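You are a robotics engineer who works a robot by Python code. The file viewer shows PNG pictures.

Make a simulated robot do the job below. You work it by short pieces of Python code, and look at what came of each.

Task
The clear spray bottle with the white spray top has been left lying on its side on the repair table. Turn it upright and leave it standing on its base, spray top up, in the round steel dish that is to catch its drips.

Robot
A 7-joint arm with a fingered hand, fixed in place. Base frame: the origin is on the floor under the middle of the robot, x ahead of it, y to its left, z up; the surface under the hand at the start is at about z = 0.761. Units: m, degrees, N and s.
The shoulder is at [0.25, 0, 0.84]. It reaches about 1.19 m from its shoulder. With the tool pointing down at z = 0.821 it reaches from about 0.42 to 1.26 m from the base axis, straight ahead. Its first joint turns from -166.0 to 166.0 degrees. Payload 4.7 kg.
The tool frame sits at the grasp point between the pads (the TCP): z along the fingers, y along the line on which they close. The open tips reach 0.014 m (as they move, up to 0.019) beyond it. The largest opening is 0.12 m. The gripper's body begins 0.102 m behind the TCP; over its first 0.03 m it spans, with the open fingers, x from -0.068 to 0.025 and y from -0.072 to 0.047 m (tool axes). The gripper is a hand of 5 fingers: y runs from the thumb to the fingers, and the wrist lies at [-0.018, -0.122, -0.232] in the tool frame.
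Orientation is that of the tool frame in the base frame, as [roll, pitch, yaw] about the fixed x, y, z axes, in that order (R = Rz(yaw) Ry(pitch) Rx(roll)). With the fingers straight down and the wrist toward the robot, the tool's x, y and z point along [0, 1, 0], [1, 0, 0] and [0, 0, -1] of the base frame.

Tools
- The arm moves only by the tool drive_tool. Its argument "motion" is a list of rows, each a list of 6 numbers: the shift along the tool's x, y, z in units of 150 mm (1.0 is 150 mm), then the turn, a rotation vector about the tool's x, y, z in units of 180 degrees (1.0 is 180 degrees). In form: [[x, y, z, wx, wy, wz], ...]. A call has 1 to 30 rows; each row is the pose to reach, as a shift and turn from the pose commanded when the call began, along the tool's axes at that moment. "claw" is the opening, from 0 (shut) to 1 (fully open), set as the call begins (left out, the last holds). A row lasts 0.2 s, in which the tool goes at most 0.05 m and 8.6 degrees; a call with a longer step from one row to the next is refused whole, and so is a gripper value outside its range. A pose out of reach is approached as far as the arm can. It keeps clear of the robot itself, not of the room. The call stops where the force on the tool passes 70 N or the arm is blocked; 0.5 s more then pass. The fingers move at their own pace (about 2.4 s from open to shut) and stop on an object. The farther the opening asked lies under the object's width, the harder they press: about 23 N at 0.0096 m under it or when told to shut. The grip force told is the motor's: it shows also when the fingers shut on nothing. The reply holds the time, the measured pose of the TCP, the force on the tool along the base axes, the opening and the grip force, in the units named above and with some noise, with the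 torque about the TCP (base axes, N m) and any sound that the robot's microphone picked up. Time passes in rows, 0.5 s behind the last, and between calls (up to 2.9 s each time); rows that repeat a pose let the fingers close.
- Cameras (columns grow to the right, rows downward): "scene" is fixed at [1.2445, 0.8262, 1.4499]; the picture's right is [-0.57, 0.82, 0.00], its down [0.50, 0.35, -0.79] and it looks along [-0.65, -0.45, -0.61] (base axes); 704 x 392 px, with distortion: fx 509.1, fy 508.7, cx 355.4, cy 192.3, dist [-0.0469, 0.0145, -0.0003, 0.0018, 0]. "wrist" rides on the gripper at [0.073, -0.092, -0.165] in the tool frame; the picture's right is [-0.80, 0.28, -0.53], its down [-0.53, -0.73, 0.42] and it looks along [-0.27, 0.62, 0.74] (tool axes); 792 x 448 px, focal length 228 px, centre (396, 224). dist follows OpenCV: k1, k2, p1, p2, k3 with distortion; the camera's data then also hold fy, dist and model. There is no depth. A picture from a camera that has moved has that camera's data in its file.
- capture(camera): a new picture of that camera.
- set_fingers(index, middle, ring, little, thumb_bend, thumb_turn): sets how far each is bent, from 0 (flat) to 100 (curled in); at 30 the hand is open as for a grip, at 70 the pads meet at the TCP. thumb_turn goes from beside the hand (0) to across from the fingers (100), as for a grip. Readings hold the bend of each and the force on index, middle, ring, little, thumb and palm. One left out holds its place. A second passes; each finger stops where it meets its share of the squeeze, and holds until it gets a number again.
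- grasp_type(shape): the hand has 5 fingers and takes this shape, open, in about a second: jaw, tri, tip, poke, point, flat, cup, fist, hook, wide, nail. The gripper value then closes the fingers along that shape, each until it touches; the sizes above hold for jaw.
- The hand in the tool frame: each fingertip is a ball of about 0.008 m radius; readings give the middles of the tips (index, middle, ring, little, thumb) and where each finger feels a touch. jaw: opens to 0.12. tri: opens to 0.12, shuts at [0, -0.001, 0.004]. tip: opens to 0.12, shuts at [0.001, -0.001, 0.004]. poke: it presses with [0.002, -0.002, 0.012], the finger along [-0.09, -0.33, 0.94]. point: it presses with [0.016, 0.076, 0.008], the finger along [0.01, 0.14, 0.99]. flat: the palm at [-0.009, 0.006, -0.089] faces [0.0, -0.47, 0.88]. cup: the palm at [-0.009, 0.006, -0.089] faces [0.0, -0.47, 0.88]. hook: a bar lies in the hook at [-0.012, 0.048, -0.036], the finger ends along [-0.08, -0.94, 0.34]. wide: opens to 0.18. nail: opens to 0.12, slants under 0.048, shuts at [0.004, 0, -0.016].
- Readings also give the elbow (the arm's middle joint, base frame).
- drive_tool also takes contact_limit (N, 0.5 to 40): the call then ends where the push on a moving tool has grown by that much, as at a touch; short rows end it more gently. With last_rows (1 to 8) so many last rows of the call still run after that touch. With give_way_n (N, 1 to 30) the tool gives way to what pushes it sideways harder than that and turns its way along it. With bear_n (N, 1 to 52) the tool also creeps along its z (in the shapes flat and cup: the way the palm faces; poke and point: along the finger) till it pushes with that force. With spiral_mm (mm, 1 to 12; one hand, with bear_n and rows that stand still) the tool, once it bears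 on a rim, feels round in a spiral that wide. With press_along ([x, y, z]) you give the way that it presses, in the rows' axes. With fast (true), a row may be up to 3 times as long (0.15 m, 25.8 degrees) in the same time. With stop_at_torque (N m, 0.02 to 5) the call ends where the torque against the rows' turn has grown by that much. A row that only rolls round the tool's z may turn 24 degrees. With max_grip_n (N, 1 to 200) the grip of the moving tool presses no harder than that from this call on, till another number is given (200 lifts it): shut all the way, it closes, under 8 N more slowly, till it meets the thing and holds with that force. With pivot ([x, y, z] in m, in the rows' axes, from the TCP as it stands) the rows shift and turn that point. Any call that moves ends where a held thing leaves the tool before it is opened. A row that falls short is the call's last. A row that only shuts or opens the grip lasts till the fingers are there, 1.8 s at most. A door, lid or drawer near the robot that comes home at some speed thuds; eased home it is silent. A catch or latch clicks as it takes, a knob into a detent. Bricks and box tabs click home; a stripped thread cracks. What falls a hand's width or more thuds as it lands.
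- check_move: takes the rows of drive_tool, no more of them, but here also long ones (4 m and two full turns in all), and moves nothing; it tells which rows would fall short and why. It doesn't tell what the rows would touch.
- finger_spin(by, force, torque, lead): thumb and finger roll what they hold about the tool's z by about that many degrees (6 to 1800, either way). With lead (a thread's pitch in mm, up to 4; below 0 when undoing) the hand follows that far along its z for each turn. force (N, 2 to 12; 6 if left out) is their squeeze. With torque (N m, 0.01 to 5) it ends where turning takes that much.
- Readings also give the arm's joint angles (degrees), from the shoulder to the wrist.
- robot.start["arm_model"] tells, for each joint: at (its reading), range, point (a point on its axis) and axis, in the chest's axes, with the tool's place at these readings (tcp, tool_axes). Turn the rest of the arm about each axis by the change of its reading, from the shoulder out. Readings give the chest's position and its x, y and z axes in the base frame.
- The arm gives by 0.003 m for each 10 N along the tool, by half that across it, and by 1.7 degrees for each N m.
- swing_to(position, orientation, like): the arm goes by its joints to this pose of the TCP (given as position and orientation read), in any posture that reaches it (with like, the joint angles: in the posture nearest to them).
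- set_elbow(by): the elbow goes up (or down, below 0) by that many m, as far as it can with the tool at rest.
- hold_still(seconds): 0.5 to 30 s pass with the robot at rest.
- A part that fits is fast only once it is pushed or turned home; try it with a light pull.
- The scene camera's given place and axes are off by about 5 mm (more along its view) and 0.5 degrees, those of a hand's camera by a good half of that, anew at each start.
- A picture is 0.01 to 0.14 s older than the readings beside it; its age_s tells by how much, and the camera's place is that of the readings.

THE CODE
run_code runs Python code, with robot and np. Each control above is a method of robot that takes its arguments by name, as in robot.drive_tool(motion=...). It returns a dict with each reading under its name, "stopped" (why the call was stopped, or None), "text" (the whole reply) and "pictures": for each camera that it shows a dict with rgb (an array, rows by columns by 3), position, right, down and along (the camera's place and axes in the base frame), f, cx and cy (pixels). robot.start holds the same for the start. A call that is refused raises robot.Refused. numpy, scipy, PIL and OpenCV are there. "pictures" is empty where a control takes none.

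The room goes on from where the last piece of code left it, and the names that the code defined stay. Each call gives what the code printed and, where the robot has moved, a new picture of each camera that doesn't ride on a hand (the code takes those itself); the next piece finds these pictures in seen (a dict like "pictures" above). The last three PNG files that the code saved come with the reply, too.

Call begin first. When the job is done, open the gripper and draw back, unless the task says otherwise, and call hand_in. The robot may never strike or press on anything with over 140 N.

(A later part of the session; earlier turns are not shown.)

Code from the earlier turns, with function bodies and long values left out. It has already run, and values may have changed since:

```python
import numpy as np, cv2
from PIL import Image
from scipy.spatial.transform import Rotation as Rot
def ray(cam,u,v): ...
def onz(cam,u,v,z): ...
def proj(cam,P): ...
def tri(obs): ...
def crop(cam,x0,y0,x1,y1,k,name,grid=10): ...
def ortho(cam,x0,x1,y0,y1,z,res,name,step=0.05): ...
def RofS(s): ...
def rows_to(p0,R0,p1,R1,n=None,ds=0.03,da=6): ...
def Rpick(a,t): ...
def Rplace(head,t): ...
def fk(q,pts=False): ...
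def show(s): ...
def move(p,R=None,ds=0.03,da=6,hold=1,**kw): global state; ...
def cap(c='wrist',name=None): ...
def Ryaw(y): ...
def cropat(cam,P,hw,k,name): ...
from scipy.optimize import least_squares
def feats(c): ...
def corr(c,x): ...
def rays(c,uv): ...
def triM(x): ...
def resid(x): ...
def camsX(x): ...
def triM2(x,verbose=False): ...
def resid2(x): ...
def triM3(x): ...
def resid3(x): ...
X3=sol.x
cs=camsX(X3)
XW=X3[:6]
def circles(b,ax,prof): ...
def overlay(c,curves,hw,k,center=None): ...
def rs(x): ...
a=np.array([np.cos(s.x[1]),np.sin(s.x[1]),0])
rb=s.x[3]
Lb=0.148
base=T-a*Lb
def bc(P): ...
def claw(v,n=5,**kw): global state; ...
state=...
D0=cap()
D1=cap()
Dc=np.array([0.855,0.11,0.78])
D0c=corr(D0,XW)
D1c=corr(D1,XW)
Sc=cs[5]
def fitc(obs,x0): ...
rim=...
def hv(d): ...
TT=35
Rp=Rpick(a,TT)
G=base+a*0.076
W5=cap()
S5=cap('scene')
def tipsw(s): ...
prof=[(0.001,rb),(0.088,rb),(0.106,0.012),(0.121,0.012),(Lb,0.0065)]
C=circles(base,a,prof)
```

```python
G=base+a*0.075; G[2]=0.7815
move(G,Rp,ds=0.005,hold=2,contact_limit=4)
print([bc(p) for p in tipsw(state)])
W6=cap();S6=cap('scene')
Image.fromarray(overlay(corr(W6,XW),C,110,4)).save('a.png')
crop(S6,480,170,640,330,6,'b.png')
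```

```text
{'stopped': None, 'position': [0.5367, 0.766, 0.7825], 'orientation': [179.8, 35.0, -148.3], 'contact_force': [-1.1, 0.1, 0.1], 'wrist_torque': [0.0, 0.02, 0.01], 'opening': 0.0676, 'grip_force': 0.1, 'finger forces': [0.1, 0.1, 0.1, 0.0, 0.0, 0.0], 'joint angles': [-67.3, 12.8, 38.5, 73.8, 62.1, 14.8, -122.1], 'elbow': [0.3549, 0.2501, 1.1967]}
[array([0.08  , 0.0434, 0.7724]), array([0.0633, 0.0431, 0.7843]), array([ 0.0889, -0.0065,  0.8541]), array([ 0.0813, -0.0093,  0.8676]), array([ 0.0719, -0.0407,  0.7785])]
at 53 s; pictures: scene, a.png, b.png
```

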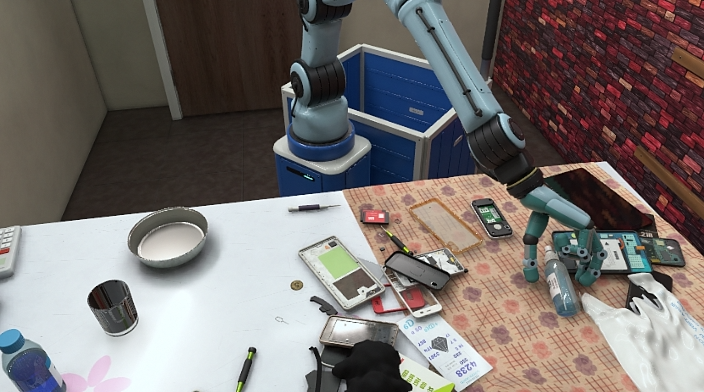

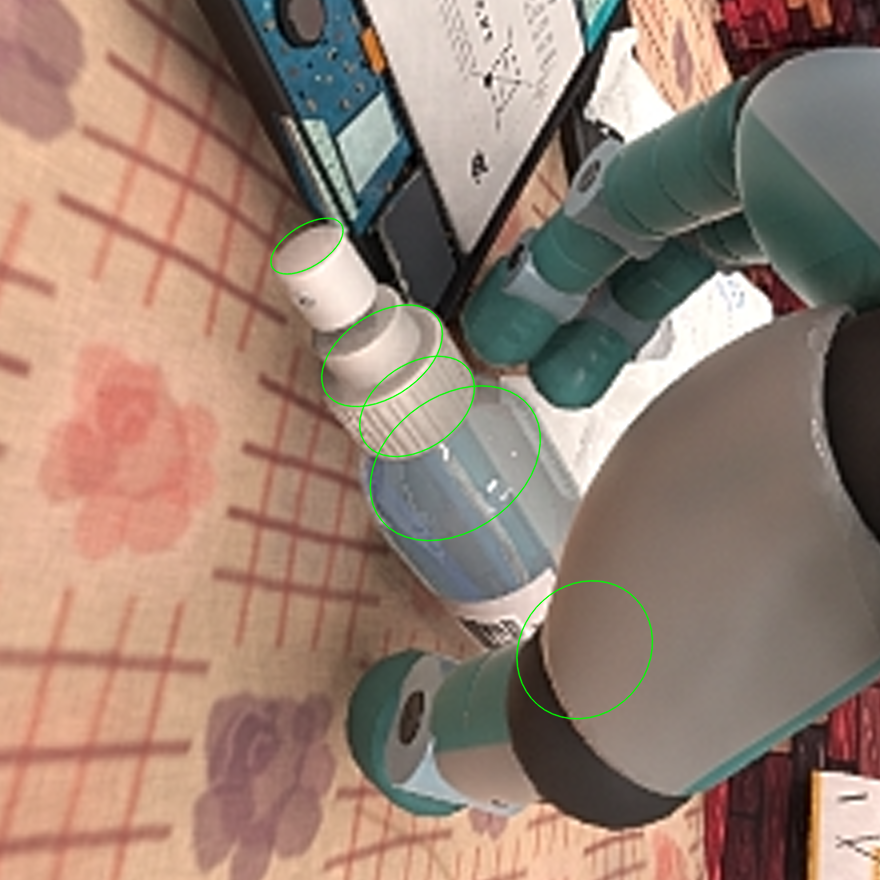

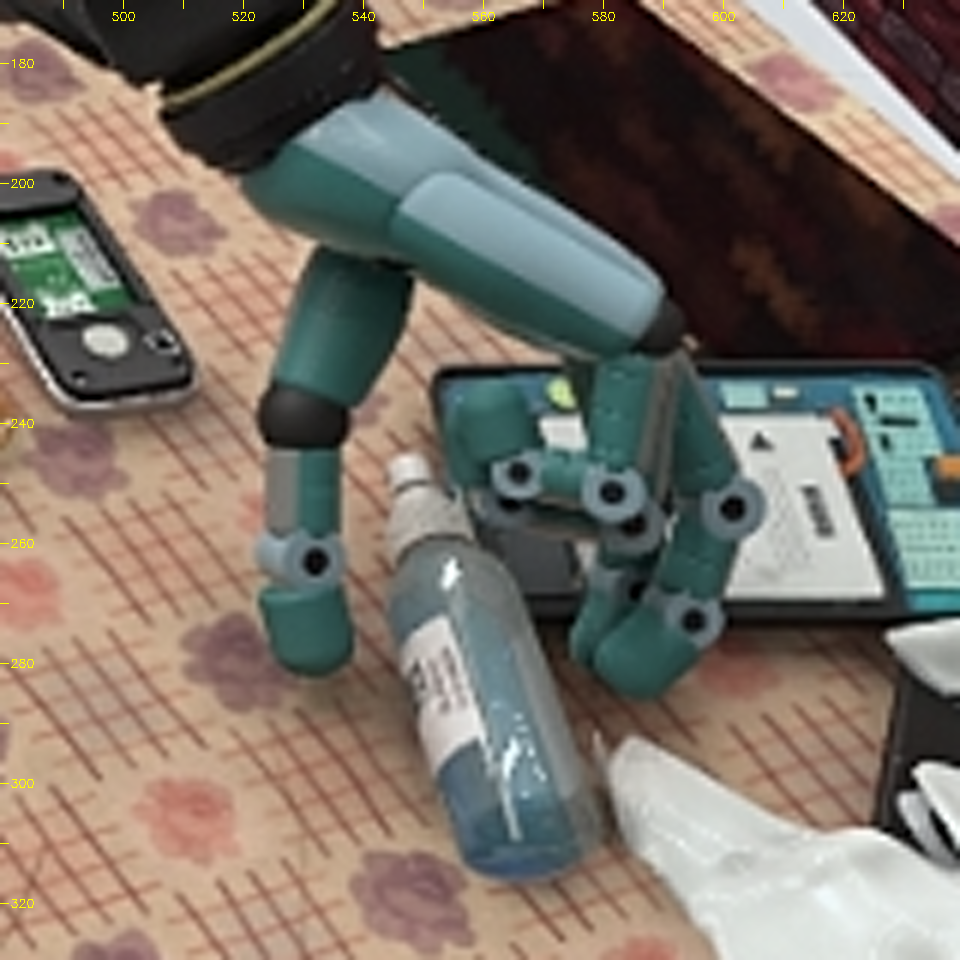

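```python
G=base+a*0.0755; G[2]=0.781
move(G,Rp,ds=0.005,hold=2,contact_limit=4)
claw(0.0,10,max_grip_n=14); print(state['text'])
print([bc(p) for p in tipsw(state)])
W7=cap();S7=cap('scene');st7=state
Image.fromarray(overlay(corr(W7,XW),C,110,4)).save('a.png')
crop(S7,480,170,640,330,6,'b.png')
```

```text
{'stopped': None, 'position': [0.5374, 0.7641, 0.7806], 'orientation': [179.9, 34.9, -148.7], 'contact_force': [-0.4, 0.7, 0.5], 'wrist_torque': [0.02, 0.01, 0.01], 'opening': 0.0676, 'grip_force': 0.0, 'finger forces': [1.0, 0.0, 0.1, 0.1, 0.1, 0.1], 'joint angles': [-67.3, 12.4, 39.1, 73.7, 62.7, 14.3, -122.3], 'elbow': [0.3516, 0.2483, 1.1991]}
0.0302 [60.0, 59.0, 100.0, 100.0, 59.0, 100.0] [[0.0104, 0.0228, 0.0047], [-0.0105, 0.0242, 0.0049], [-0.0297, -0.0057, -0.0785], [-0.0438, -0.0068, -0.0836], [-0.0001, -0.0264, 0.0033]]
time_s: 56.8
position: [0.5361, 0.7646, 0.7815]
orientation: [179.8, 35.2, -148.9]
contact_force: [0.6, 0.6, 1.8]
mean force: [-0.28, 0.84, 2.42]
wrist_torque: [0.08, 0.03, 0.0]
opening: 0.0302
grip_force: 13.7
shape: tri
bend: [60.0, 59.0, 100.0, 100.0, 59.0, 100.0]
finger forces: [9.4, 7.3, 0.0, 0.0, 13.1, 0.0]
fingertips: [[0.0104, 0.0228, 0.0047], [-0.0105, 0.0242, 0.0049], [-0.0297, -0.0057, -0.0785], [-0.0438, -0.0068, -0.0836], [-0.0001, -0.0264, 0.0033]]
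touch: [[0.0106, 0.019, 0.0058], [-0.0103, 0.0188, 0.0058], -, -, [-0.0014, -0.0202, 0.002]]
joint angles: [-67.4, 12.3, 39.2, 73.7, 62.8, 14.2, -122.4]
elbow: [0.3516, 0.2483, 1.1991]
joints allow a turn about the tool's z of: [40.0, -140.0]
chest position: [0.2494, 0.0008, 0.8398]
chest axes: [[1.0, 0.0, 0.0], [0.0, 1.0, -0.0001], [0.0, 0.0001, 1.0]]
[array([0.0813, 0.0236, 0.7717]), array([0.0641, 0.0249, 0.7836]), array([ 0.0966, -0.0051,  0.8627]), array([ 0.0881, -0.0063,  0.875 ]), array([ 0.0738, -0.0257,  0.7788])]
at 57 s; pictures: scene, a.png, b.png
```

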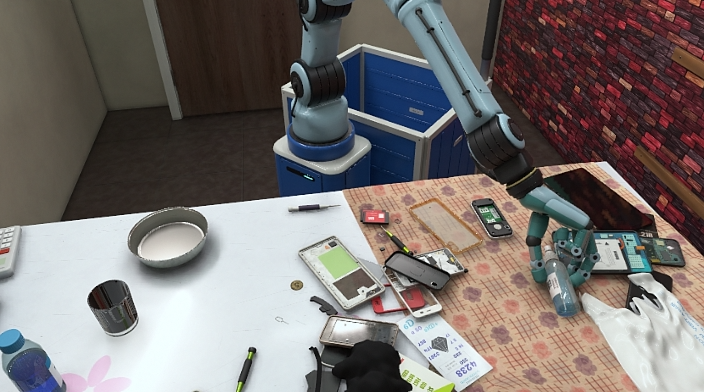

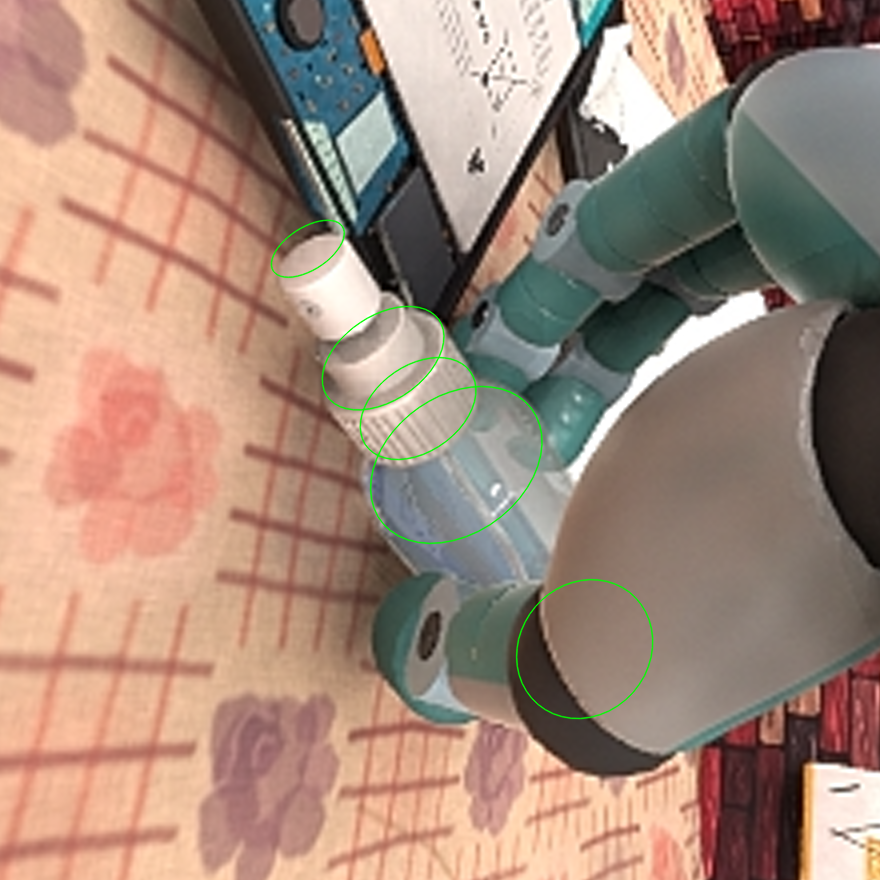

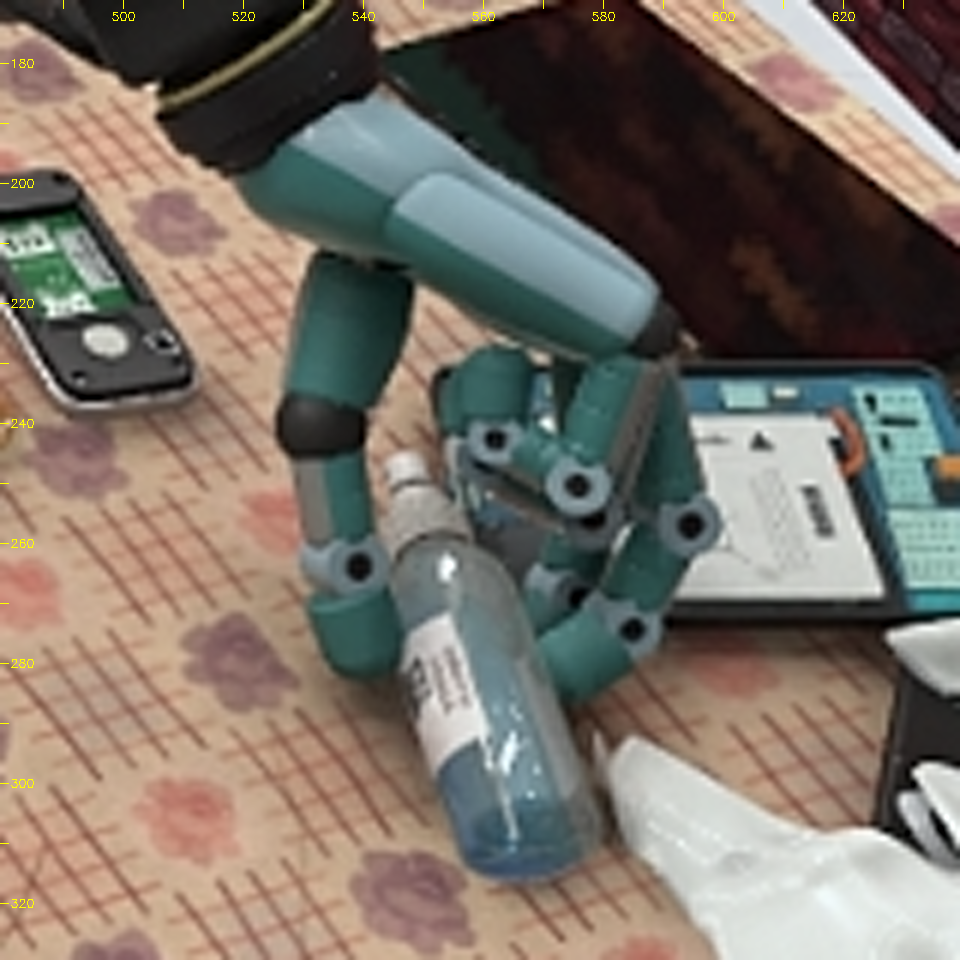

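```python
move(G+[0,0,0.025],Rp,ds=0.005,hold=2)
move(G+[0,0,0.09],Rp,ds=0.012,hold=4); print(state['text'])
W8=cap();S8=cap('scene');st8=state
# bottle in tool frame as grasped
bT=RofS(st7).T@(base-np.array(st7['position'])); aT=RofS(st7).T@a; print(bT,aT)
def held(s): 
    R=RofS(s); return np.array(s['position'])+R@bT, R@aT
C=circles(*held(state),prof)
Image.fromarray(np.hstack([overlay(corr(W8,XW),C,100,4),overlay(corr(S8,X3[6:12]),C,50,8)])).save('a.png')
```

```text
{'stopped': None, 'position': [0.5363, 0.763, 0.8052], 'orientation': [-179.5, 34.6, -147.8], 'contact_force': [-1.0, 0.5, -0.3], 'wrist_torque': [-0.05, -0.01, -0.04], 'opening': 0.0297, 'grip_force': 10.0, 'finger forces': [5.6, 4.7, 0.0, 0.0, 10.3, 0.0], 'joint angles': [-67.2, 13.8, 33.3, 76.7, 56.2, 15.8, -116.1], 'elbow': [0.3544, 0.2454, 1.2126]}
{'stopped': None, 'position': [0.5376, 0.7644, 0.8715], 'orientation': [179.8, 35.1, -148.7], 'contact_force': [0.8, 0.5, -0.2], 'wrist_torque': [0.04, -0.02, 0.01], 'opening': 0.0297, 'grip_force': 10.2, 'finger forces': [5.7, 4.8, 0.0, 0.0, 10.3, 0.0], 'joint angles': [-67.2, 14.5, 24.3, 79.6, 44.1, 18.6, -103.0], 'elbow': [0.3438, 0.2298, 1.2419]}
time_s: 60.4
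position: [0.5376, 0.7644, 0.8715]
orientation: [179.8, 35.1, -148.7]
contact_force: [0.8, 0.5, -0.2]
mean force: [0.11, 0.13, -0.6]
wrist_torque: [0.04, -0.02, 0.01]
opening: 0.0297
grip_force: 10.2
shape: tri
bend: [60.0, 59.0, 100.0, 100.0, 59.0, 100.0]
finger forces: [5.7, 4.8, 0.0, 0.0, 10.3, 0.0]
fingertips: [[0.0115, 0.022, 0.0057], [-0.0099, 0.0244, 0.0051], [-0.0297, -0.0057, -0.0785], [-0.0438, -0.0068, -0.0836], [0.0008, -0.0274, 0.0042]]
touch: [[0.0083, 0.0172, 0.0029], [-0.0092, 0.0182, 0.006], -, -, [0.0003, -0.02, 0.0031]]
joint angles: [-67.2, 14.5, 24.3, 79.6, 44.1, 18.6, -103.0]
elbow: [0.3438, 0.2298, 1.2419]
joints allow a turn about the tool's z of: [230.0, -130.0]
chest position: [0.2495, 0.0009, 0.8398]
chest axes: [[1.0, 0.0, -0.0001], [0.0, 1.0, -0.0002], [0.0001, 0.0002, 1.0]]
[-0.06078145 -0.00030849  0.04503075] [ 0.81712022 -0.00575964 -0.57643852]
at 60 s; pictures: scene, a.png
```

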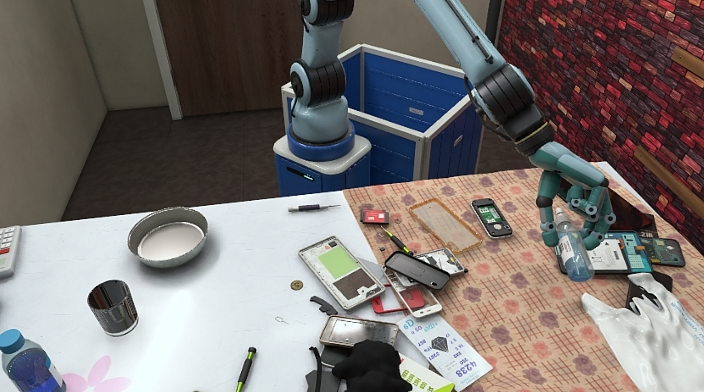

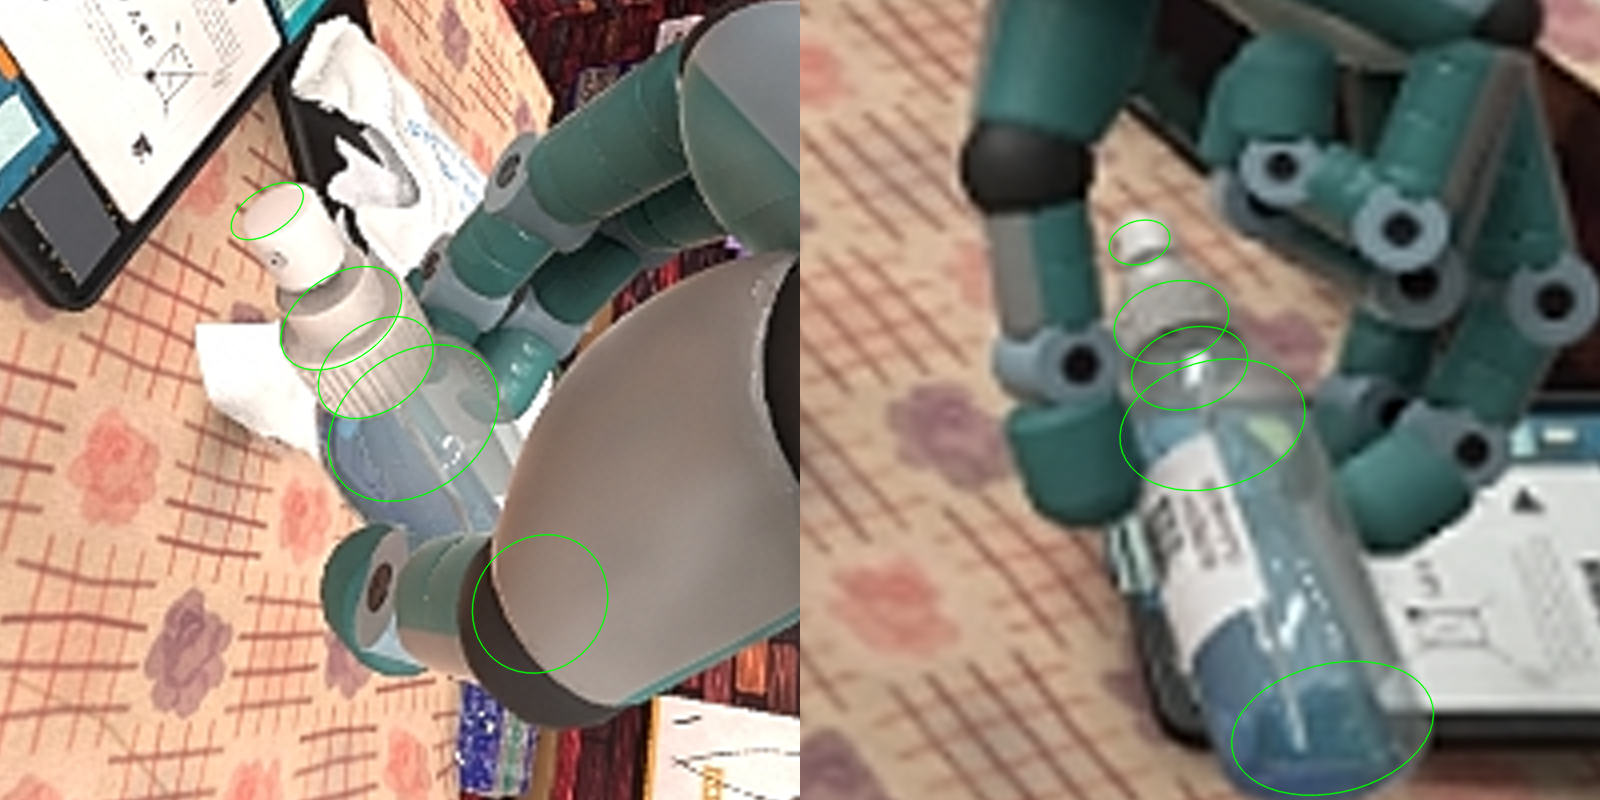

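```python
move([0.54,0.73,0.97],Rp,ds=0.02)
move([0.62,0.50,1.0],Rpick(hv(140),15),ds=0.02,da=4)
move([0.80,0.20,1.0],Ryaw(85),ds=0.02,da=4,hold=2)
print(state['fingertips'],state['touch'])
W9=cap();S9=cap('scene');st9=state
C=circles(*held(state),prof)
Image.fromarray(np.hstack([overlay(corr(W9,XW),C,100,4),overlay(corr(S9,X3[6:12]),C,50,8)])).save('a.png')
```

```text
{'stopped': None, 'position': [0.5404, 0.7304, 0.9695], 'orientation': [-179.6, 35.1, -148.3], 'contact_force': [0.3, -0.1, -0.9], 'wrist_torque': [-0.04, -0.01, 0.01], 'opening': 0.0297, 'grip_force': 9.5, 'finger forces': [5.6, 4.7, 0.0, 0.0, 10.3, 0.0], 'joint angles': [-65.9, 10.4, 17.6, 81.5, 31.8, 26.5, -90.8], 'elbow': [0.3302, 0.179, 1.2752]}
{'stopped': None, 'position': [0.6222, 0.4995, 0.9996], 'orientation': [-179.9, 14.9, 140.4], 'contact_force': [0.1, -1.7, -0.5], 'wrist_torque': [0.02, 0.04, 0.0], 'opening': 0.0293, 'grip_force': 10.3, 'finger forces': [5.8, 4.4, 0.0, 0.0, 10.0, 0.0], 'joint angles': [-58.9, -3.5, 15.8, 94.5, -26.8, 40.4, 19.1], 'elbow': [0.2892, 0.0684, 1.3142]}
{'stopped': None, 'position': [0.7961, 0.1999, 1.0001], 'orientation': [-179.7, -0.1, 84.6], 'contact_force': [-0.1, -0.2, -0.9], 'wrist_torque': [0.03, 0.02, -0.01], 'opening': 0.0293, 'grip_force': 9.6, 'finger forces': [5.8, 4.5, 0.0, 0.0, 9.8, 0.1], 'joint angles': [-24.6, -7.1, 13.5, 100.7, -26.0, 42.9, 44.5], 'elbow': [0.2876, 0.0161, 1.3214]}
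[[0.0094, 0.0211, 0.0053], [-0.0099, 0.0244, 0.0051], [-0.0297, -0.0057, -0.0785], [-0.0438, -0.0068, -0.0836], [-0.0003, -0.0268, 0.004]] [[0.0091, 0.0158, 0.0028], [-0.0089, 0.018, 0.0059], None, None, [-0.0009, -0.0201, 0.0034]]
at 71 s; pictures: scene, a.png
```

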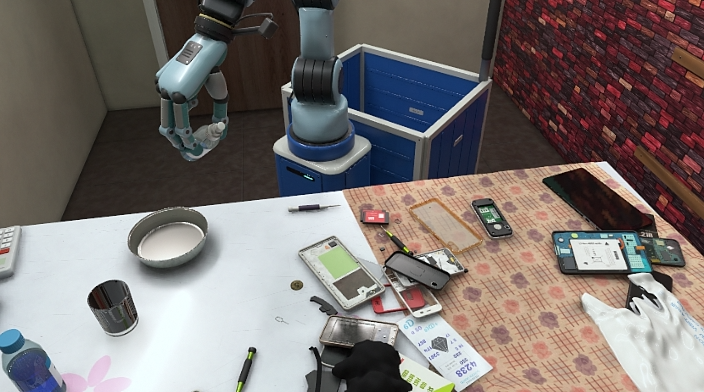

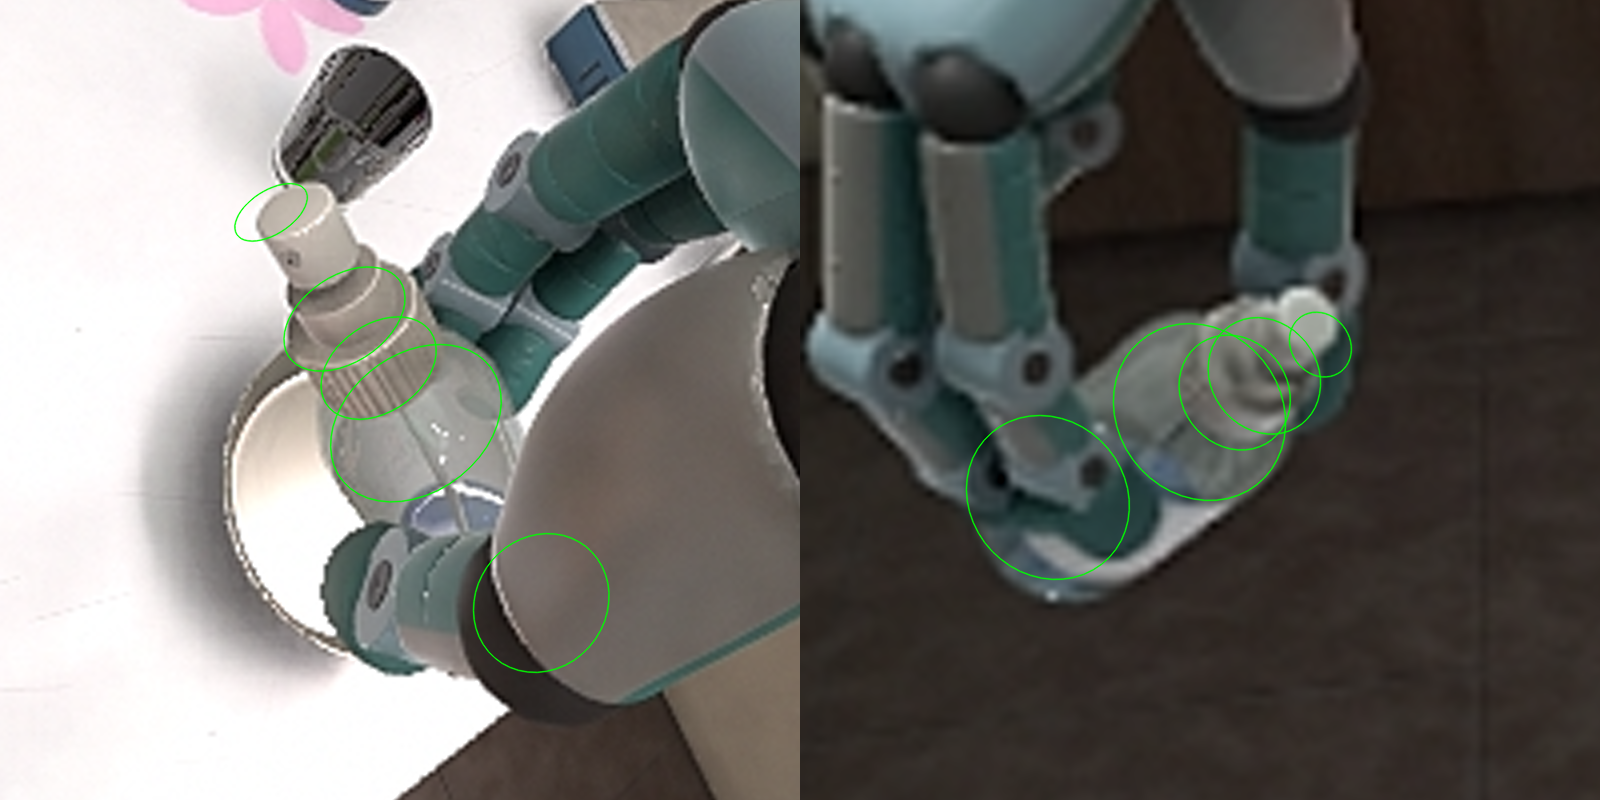

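```python
DC=np.array([0.8695,0.1265])
move([DC[0],DC[1],0.93],Rplace(70,38),ds=0.015,da=3,hold=4)
print(state['fingertips'],state['touch'],state.get('mean force'))
W10=cap();S10=cap('scene');st10=state
C=circles(*held(state),prof)
Image.fromarray(np.hstack([overlay(corr(W10,XW),C,100,4),overlay(corr(S10,X3[6:12]),C,50,8)])).save('a.png')
crop(S10,100,130,200,250,8,'b.png');crop(W10,290,180,430,340,6,'c.png')
```

```text
{'stopped': None, 'position': [0.8693, 0.1247, 0.9297], 'orientation': [179.8, -52.0, 70.2], 'contact_force': [0.2, -0.1, -0.3], 'wrist_torque': [-0.01, -0.04, 0.01], 'opening': 0.0293, 'grip_force': 9.5, 'finger forces': [5.7, 4.5, 0.1, 0.0, 9.7, 0.0], 'joint angles': [2.0, -26.6, 56.2, 92.1, 88.1, 24.4, -38.1], 'elbow': [0.2965, -0.0009, 1.2491]}
[[0.0094, 0.0211, 0.0053], [-0.0099, 0.0244, 0.0051], [-0.0297, -0.0057, -0.0785], [-0.0438, -0.0068, -0.0836], [-0.0003, -0.0268, 0.004]] [[0.0082, 0.0166, 0.0031], [-0.0091, 0.0175, 0.0065], None, None, [-0.0011, -0.0206, 0.0024]] [0.13, 0.16, -0.49]
at 76 s; pictures: scene, a.png, b.png, c.png
```

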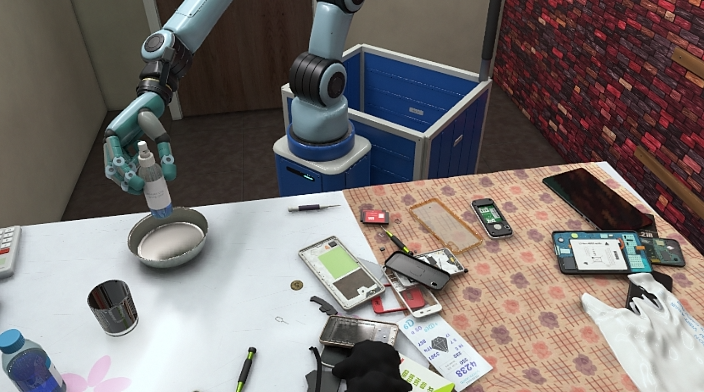

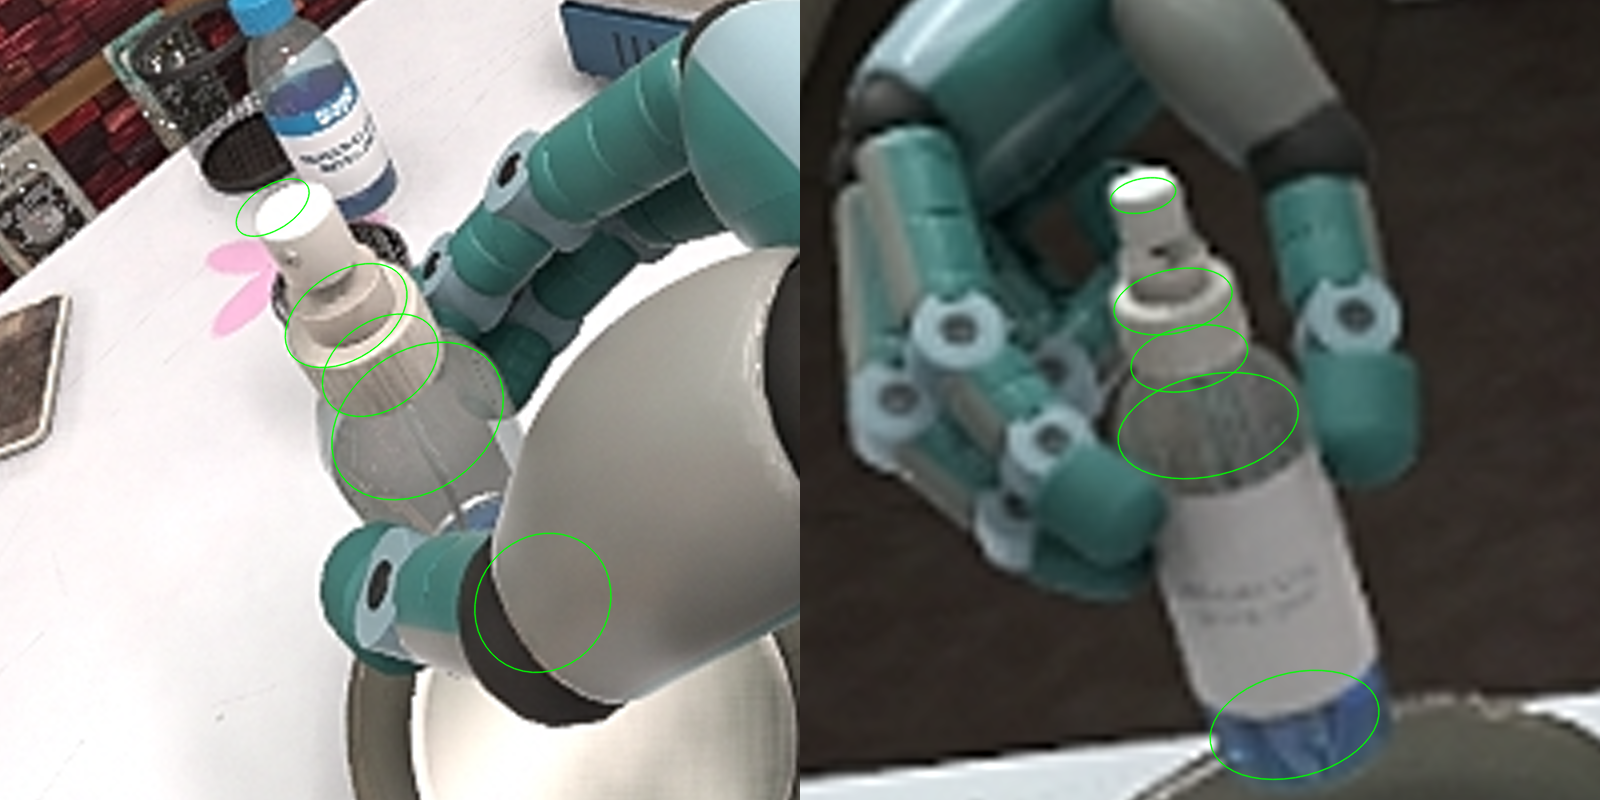

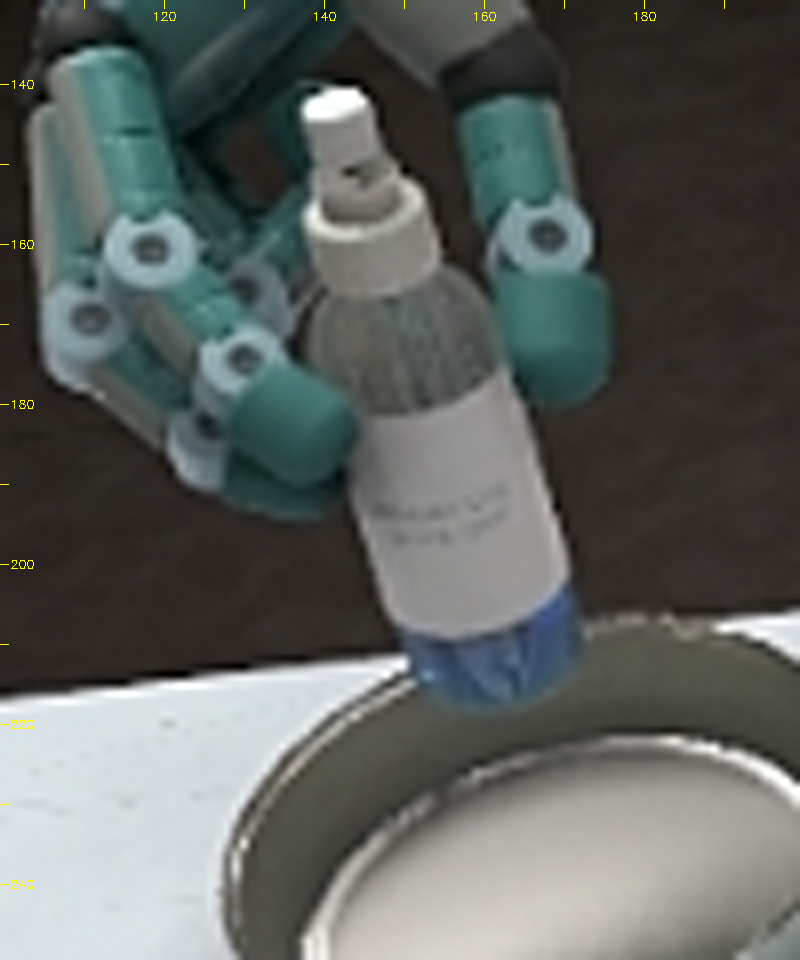

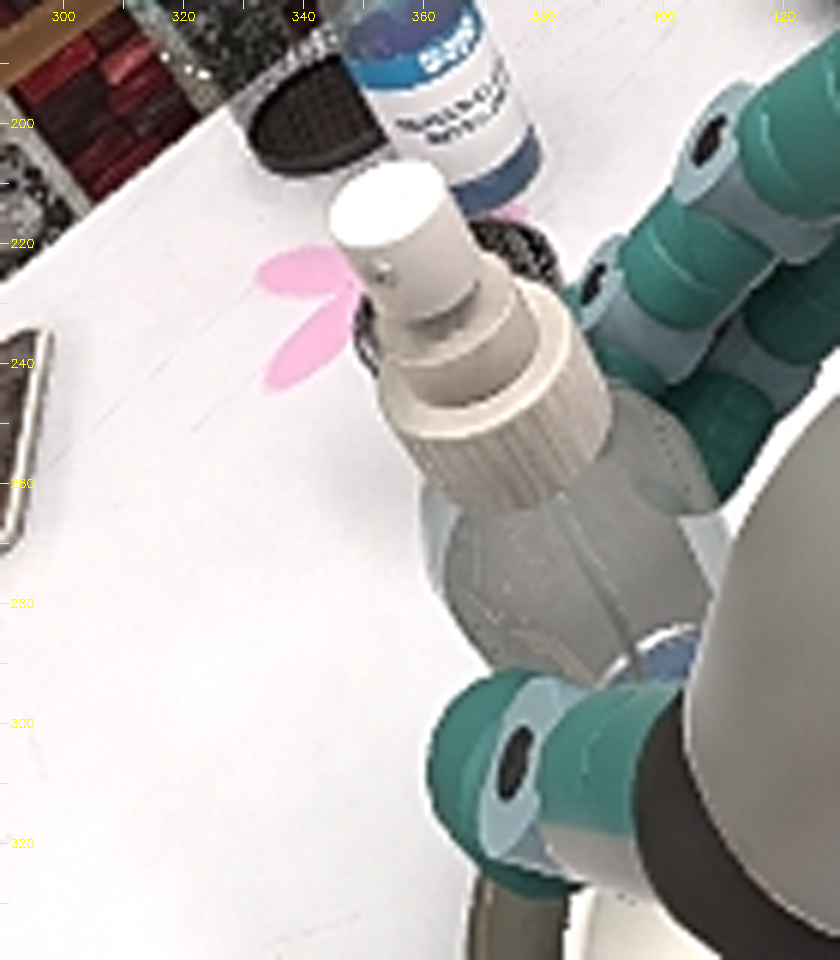

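```python
p0=np.array(state['position']);R0=RofS(state)
print(robot.check_move(motion=rows_to(p0,R0,[DC[0],DC[1],0.93],Rplace(115,38),n=10))['text'])
move([DC[0],DC[1],0.93],Rplace(115,38),ds=0.015,da=3,hold=4)
W11=cap();S11=cap('scene');st11=state
crop(S11,100,130,200,250,8,'b.png');crop(W11,290,180,430,340,6,'c.png')
```

```text
every row is in reach
fingertips at the last pose, as now bent (base frame): [[0.886, 0.147, 0.934], [0.893, 0.137, 0.918], [0.9, 0.054, 0.953], [0.904, 0.041, 0.946], [0.845, 0.12, 0.927]]
{'stopped': None, 'position': [0.8697, 0.1284, 0.9294], 'orientation': [-179.8, -52.2, 114.9], 'contact_force': [0.0, -0.2, -0.2], 'wrist_torque': [-0.03, 0.04, 0.01], 'opening': 0.0292, 'grip_force': 9.5, 'finger forces': [5.5, 4.7, 0.0, 0.1, 9.7, 0.0], 'joint angles': [9.6, -1.7, 48.0, 71.5, 66.6, 69.6, -46.2], 'elbow': [0.4441, -0.0367, 1.2211]}
at 80 s; pictures: scene, b.png, c.png
```

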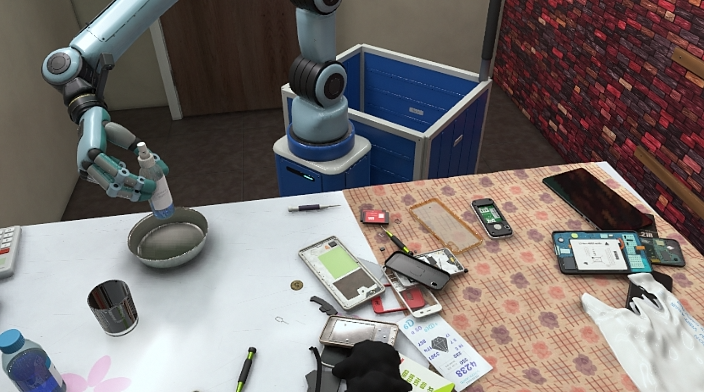

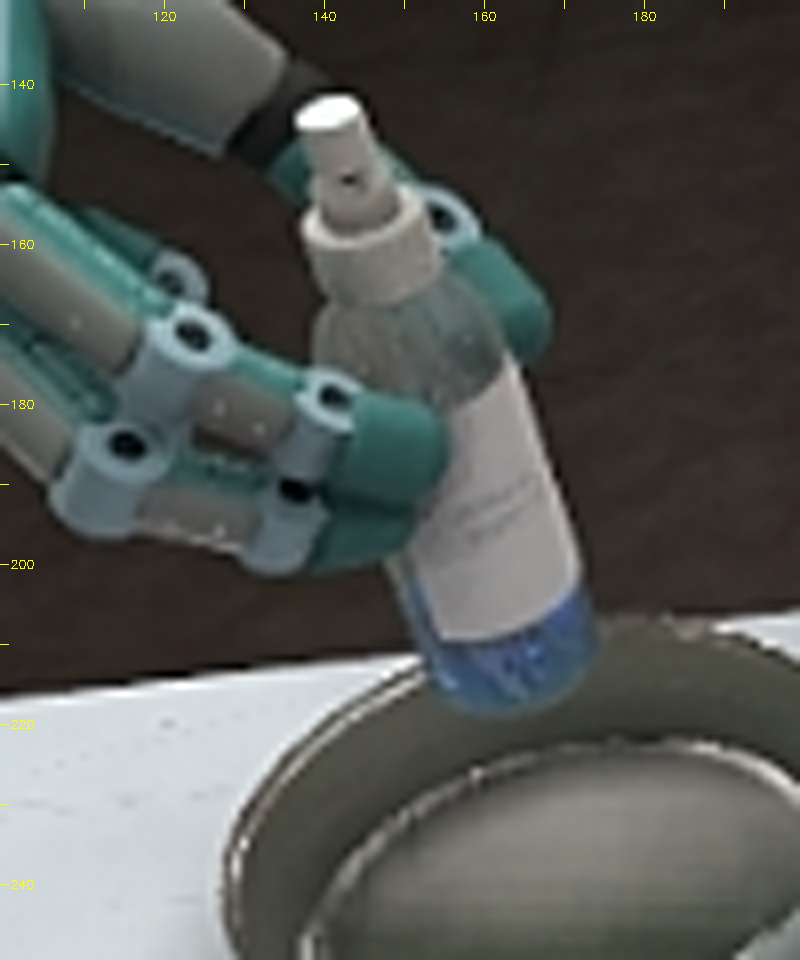

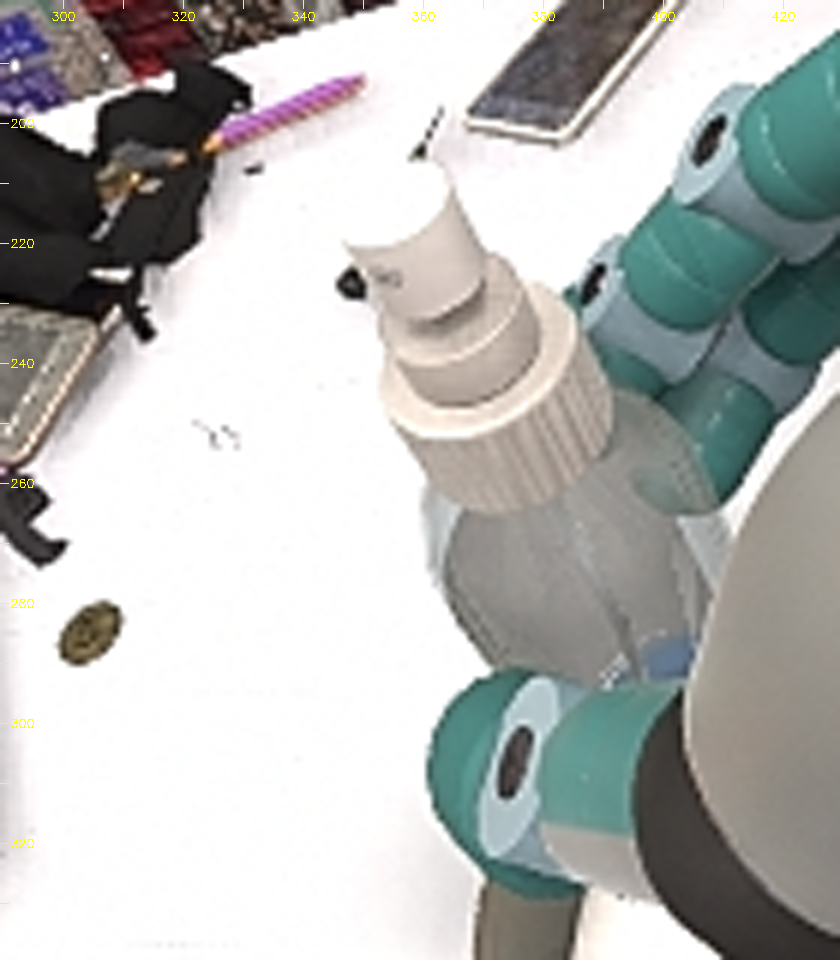

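```python
def totool(c,s):
    R=RofS(s);d=dict(c);d['position']=R.T@(np.array(c['position'])-s['position'])
    for k in ('right','down','along'): d[k]=R.T@c[k]
    return d
sA=corr(S10,X3[6:12]);sB=corr(S11,X3[6:12]);wA=totool(corr(W10,XW),st10)
def fit_held(v):
    def r(x):
        b=x[:3];ax=np.array([np.cos(x[3])*np.cos(x[4]),np.sin(x[4]),-np.sin(x[3])*np.cos(x[4])]);rr=x[5];L=x[6];out=[]
        cA=totool(corr(sA,np.r_[x[7:9],0,0,0,0]),st10);cB=totool(corr(sB,np.r_[x[7:9],0,0,0,0]),st11)
        for c,u,vv in [(cA,141.5,142.6),(cB,140.4,143.6),(wA,354,213.7)]:
            out+=list((proj(c,b+ax*L)[0]-[u,vv])/(0.5 if c is not wA else 1.0))
        def sil(c,u,vv,rad):
            o,dd=ray(c,u,vv);n=np.cross(ax,dd);n/=np.linalg.norm(n);return (abs((o-b)@n)-rad)/0.0007
        for c,u,vv in [(cA,143,190),(cA,149.3,208),(cA,163.3,178),(cA,171,202),(cB,139,174),(cB,148,200.5),(cB,151.8,210.5),(cB,164.3,176),(cB,172.3,202),(wA,366.5,284),(wA,371,290.5),(wA,409.5,264)]: out.append(sil(c,u,vv,rr))
        for c,u,vv in [(wA,354.5,249),(wA,360,258),(wA,385.5,232.5),(wA,390.5,243)]: out.append(sil(c,u,vv,x[9]))
        for c,vv in [(cA,218.3),(cB,218.8)]:
            out.append((proj(c,circles(b,ax,[(0.0,rr-0.0015)])[0])[:,1].max()-vv)/0.7)
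        out+=[(L-0.149)/0.002,x[7]/0.004,x[8]/0.004,(rr-0.019)/0.001]
        return np.array(out)
    s=least_squares(r,np.r_[bT,np.radians(38),0,0.019,0.149,0,0,0.0115],x_scale=0.01)
    x=s.x;cov=np.linalg.inv(s.jac.T@s.jac)
    print(np.round(x,4),np.degrees(x[3:5]),np.degrees(np.sqrt(np.diag(cov))[3:5]),np.round(s.fun,1))
    return x
xh=fit_held(0)
bT=xh[:3];aT=np.array([np.cos(xh[3])*np.cos(xh[4]),np.sin(xh[4]),-np.sin(xh[3])*np.cos(xh[4])])
Lb=xh[6];rb=xh[5];prof=[(0.001,rb),(0.088,rb),(0.106,xh[9]),(0.121,xh[9]),(Lb,0.0062)]
sC=corr(sA,np.r_[xh[7:9],0,0,0,0]);sD=corr(sB,np.r_[xh[7:9],0,0,0,0])
Image.fromarray(np.hstack([overlay(corr(W10,XW),circles(*held(st10),prof),75,4),overlay(sC,circles(*held(st10),prof),50,6),overlay(sD,circles(*held(st11),prof),50,6)])).save('a.png')
```

```text
[-0.0573 -0.0028  0.0496  0.6923 -0.0027  0.0193  0.1486  0.002   0.0008
  0.0123] [39.66354997 -0.15722388] [0.52443029 0.41435369] [-0.9  0.2  0.9 -0.4  0.4 -0.1  0.7 -0.4 -1.1  0.7 -0.7  0.4 -0.1  0.6
 -0.3  0.1  0.3 -0.1 -0.4  0.   0.2  0.2  0.6 -0.4 -0.2  0.5  0.2  0.3]
at 80 s; pictures: a.png
```

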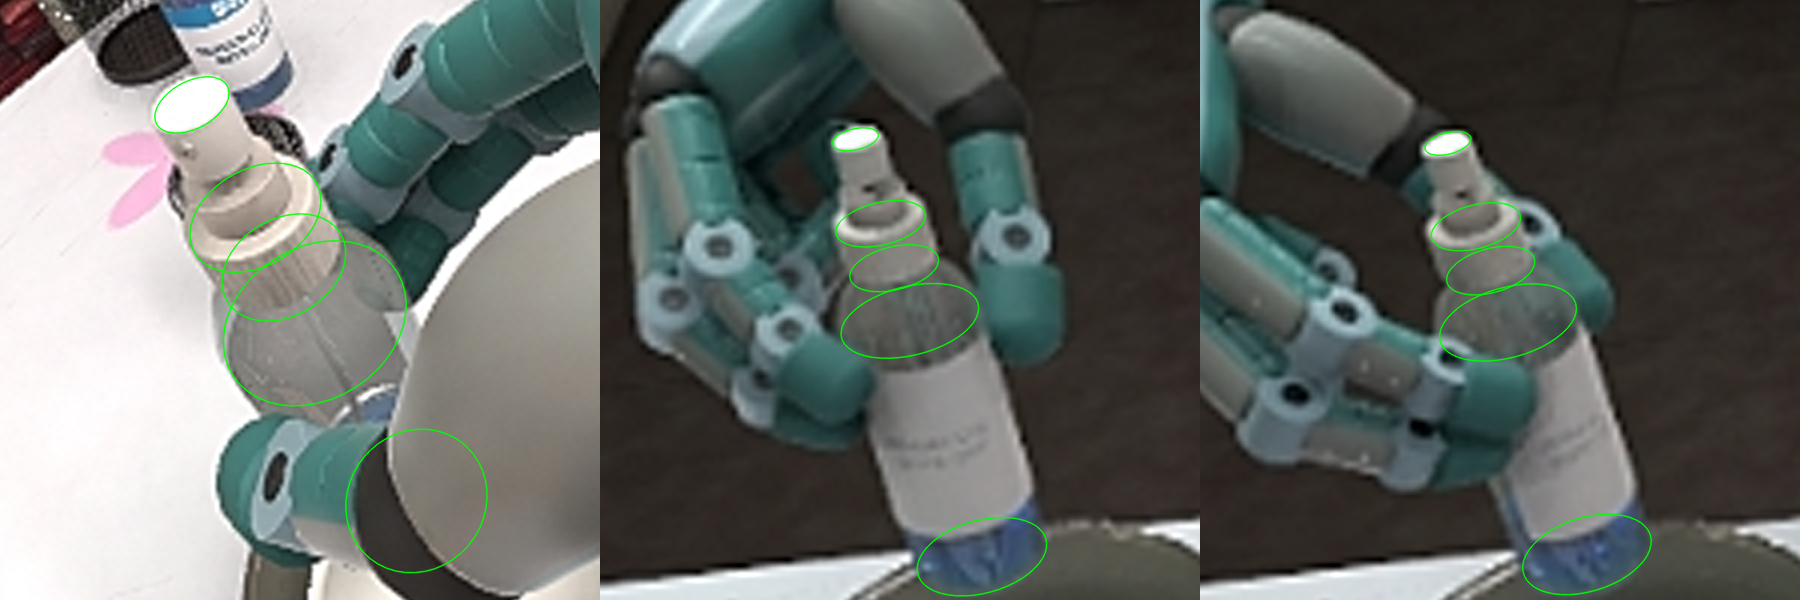

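```python
Rq=Rplace(80,39.7)
Rq=Rot.align_vectors([[0,0,1]],[Rq@aT])[0].as_matrix()@Rq; print(Rq@aT)
def tcp_for(zb): return np.r_[DC,zb]-Rq@bT
move(tcp_for(0.835),Rq,ds=0.015,da=3,hold=2)
move(tcp_for(0.785),Rq,ds=0.005,hold=4,contact_limit=3); print(state.get('mean force'),held(state))
W12=cap();S12=cap('scene');st12=state
def SC(c): return corr(corr(c,X3[6:12]),np.r_[xh[7:9],0,0,0,0])
C=circles(*held(state),prof)
Image.fromarray(np.hstack([overlay(corr(W12,XW),C,100,4),overlay(SC(S12),C,66,6)[:792].repeat(1,0) if False else cv2.resize(overlay(SC(S12),C,66,6),(800,800))])).save('a.png')
```

```text
[-1.35814171e-17 -8.82450981e-19  1.00000000e+00]
{'stopped': None, 'position': [0.8742, 0.1244, 0.9109], 'orientation': [179.9, -50.4, 80.1], 'contact_force': [0.6, 0.3, -0.2], 'wrist_torque': [0.01, 0.02, 0.01], 'opening': 0.0298, 'grip_force': 9.7, 'finger forces': [5.1, 5.0, 0.0, 0.1, 10.0, 0.0], 'joint angles': [5.0, -21.0, 55.6, 88.5, 83.0, 34.5, -41.6], 'elbow': [0.3358, -0.0058, 1.2447]}
{'stopped': None, 'position': [0.8725, 0.1242, 0.8607], 'orientation': [179.9, -50.4, 80.1], 'contact_force': [-0.4, 0.6, -1.0], 'wrist_torque': [0.02, 0.0, 0.05], 'opening': 0.0308, 'grip_force': 10.0, 'finger forces': [5.0, 5.3, 0.0, 0.1, 10.0, 0.0], 'joint angles': [5.1, -21.6, 62.1, 87.0, 89.4, 34.2, -49.4], 'elbow': [0.3504, -0.0062, 1.2236]}
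[-0.14, 0.16, -0.64] (array([0.87010112, 0.12634925, 0.78493696]), array([-3.99055054e-03, -4.24948473e-04,  9.99991947e-01]))
at 86 s; pictures: scene, a.png
```

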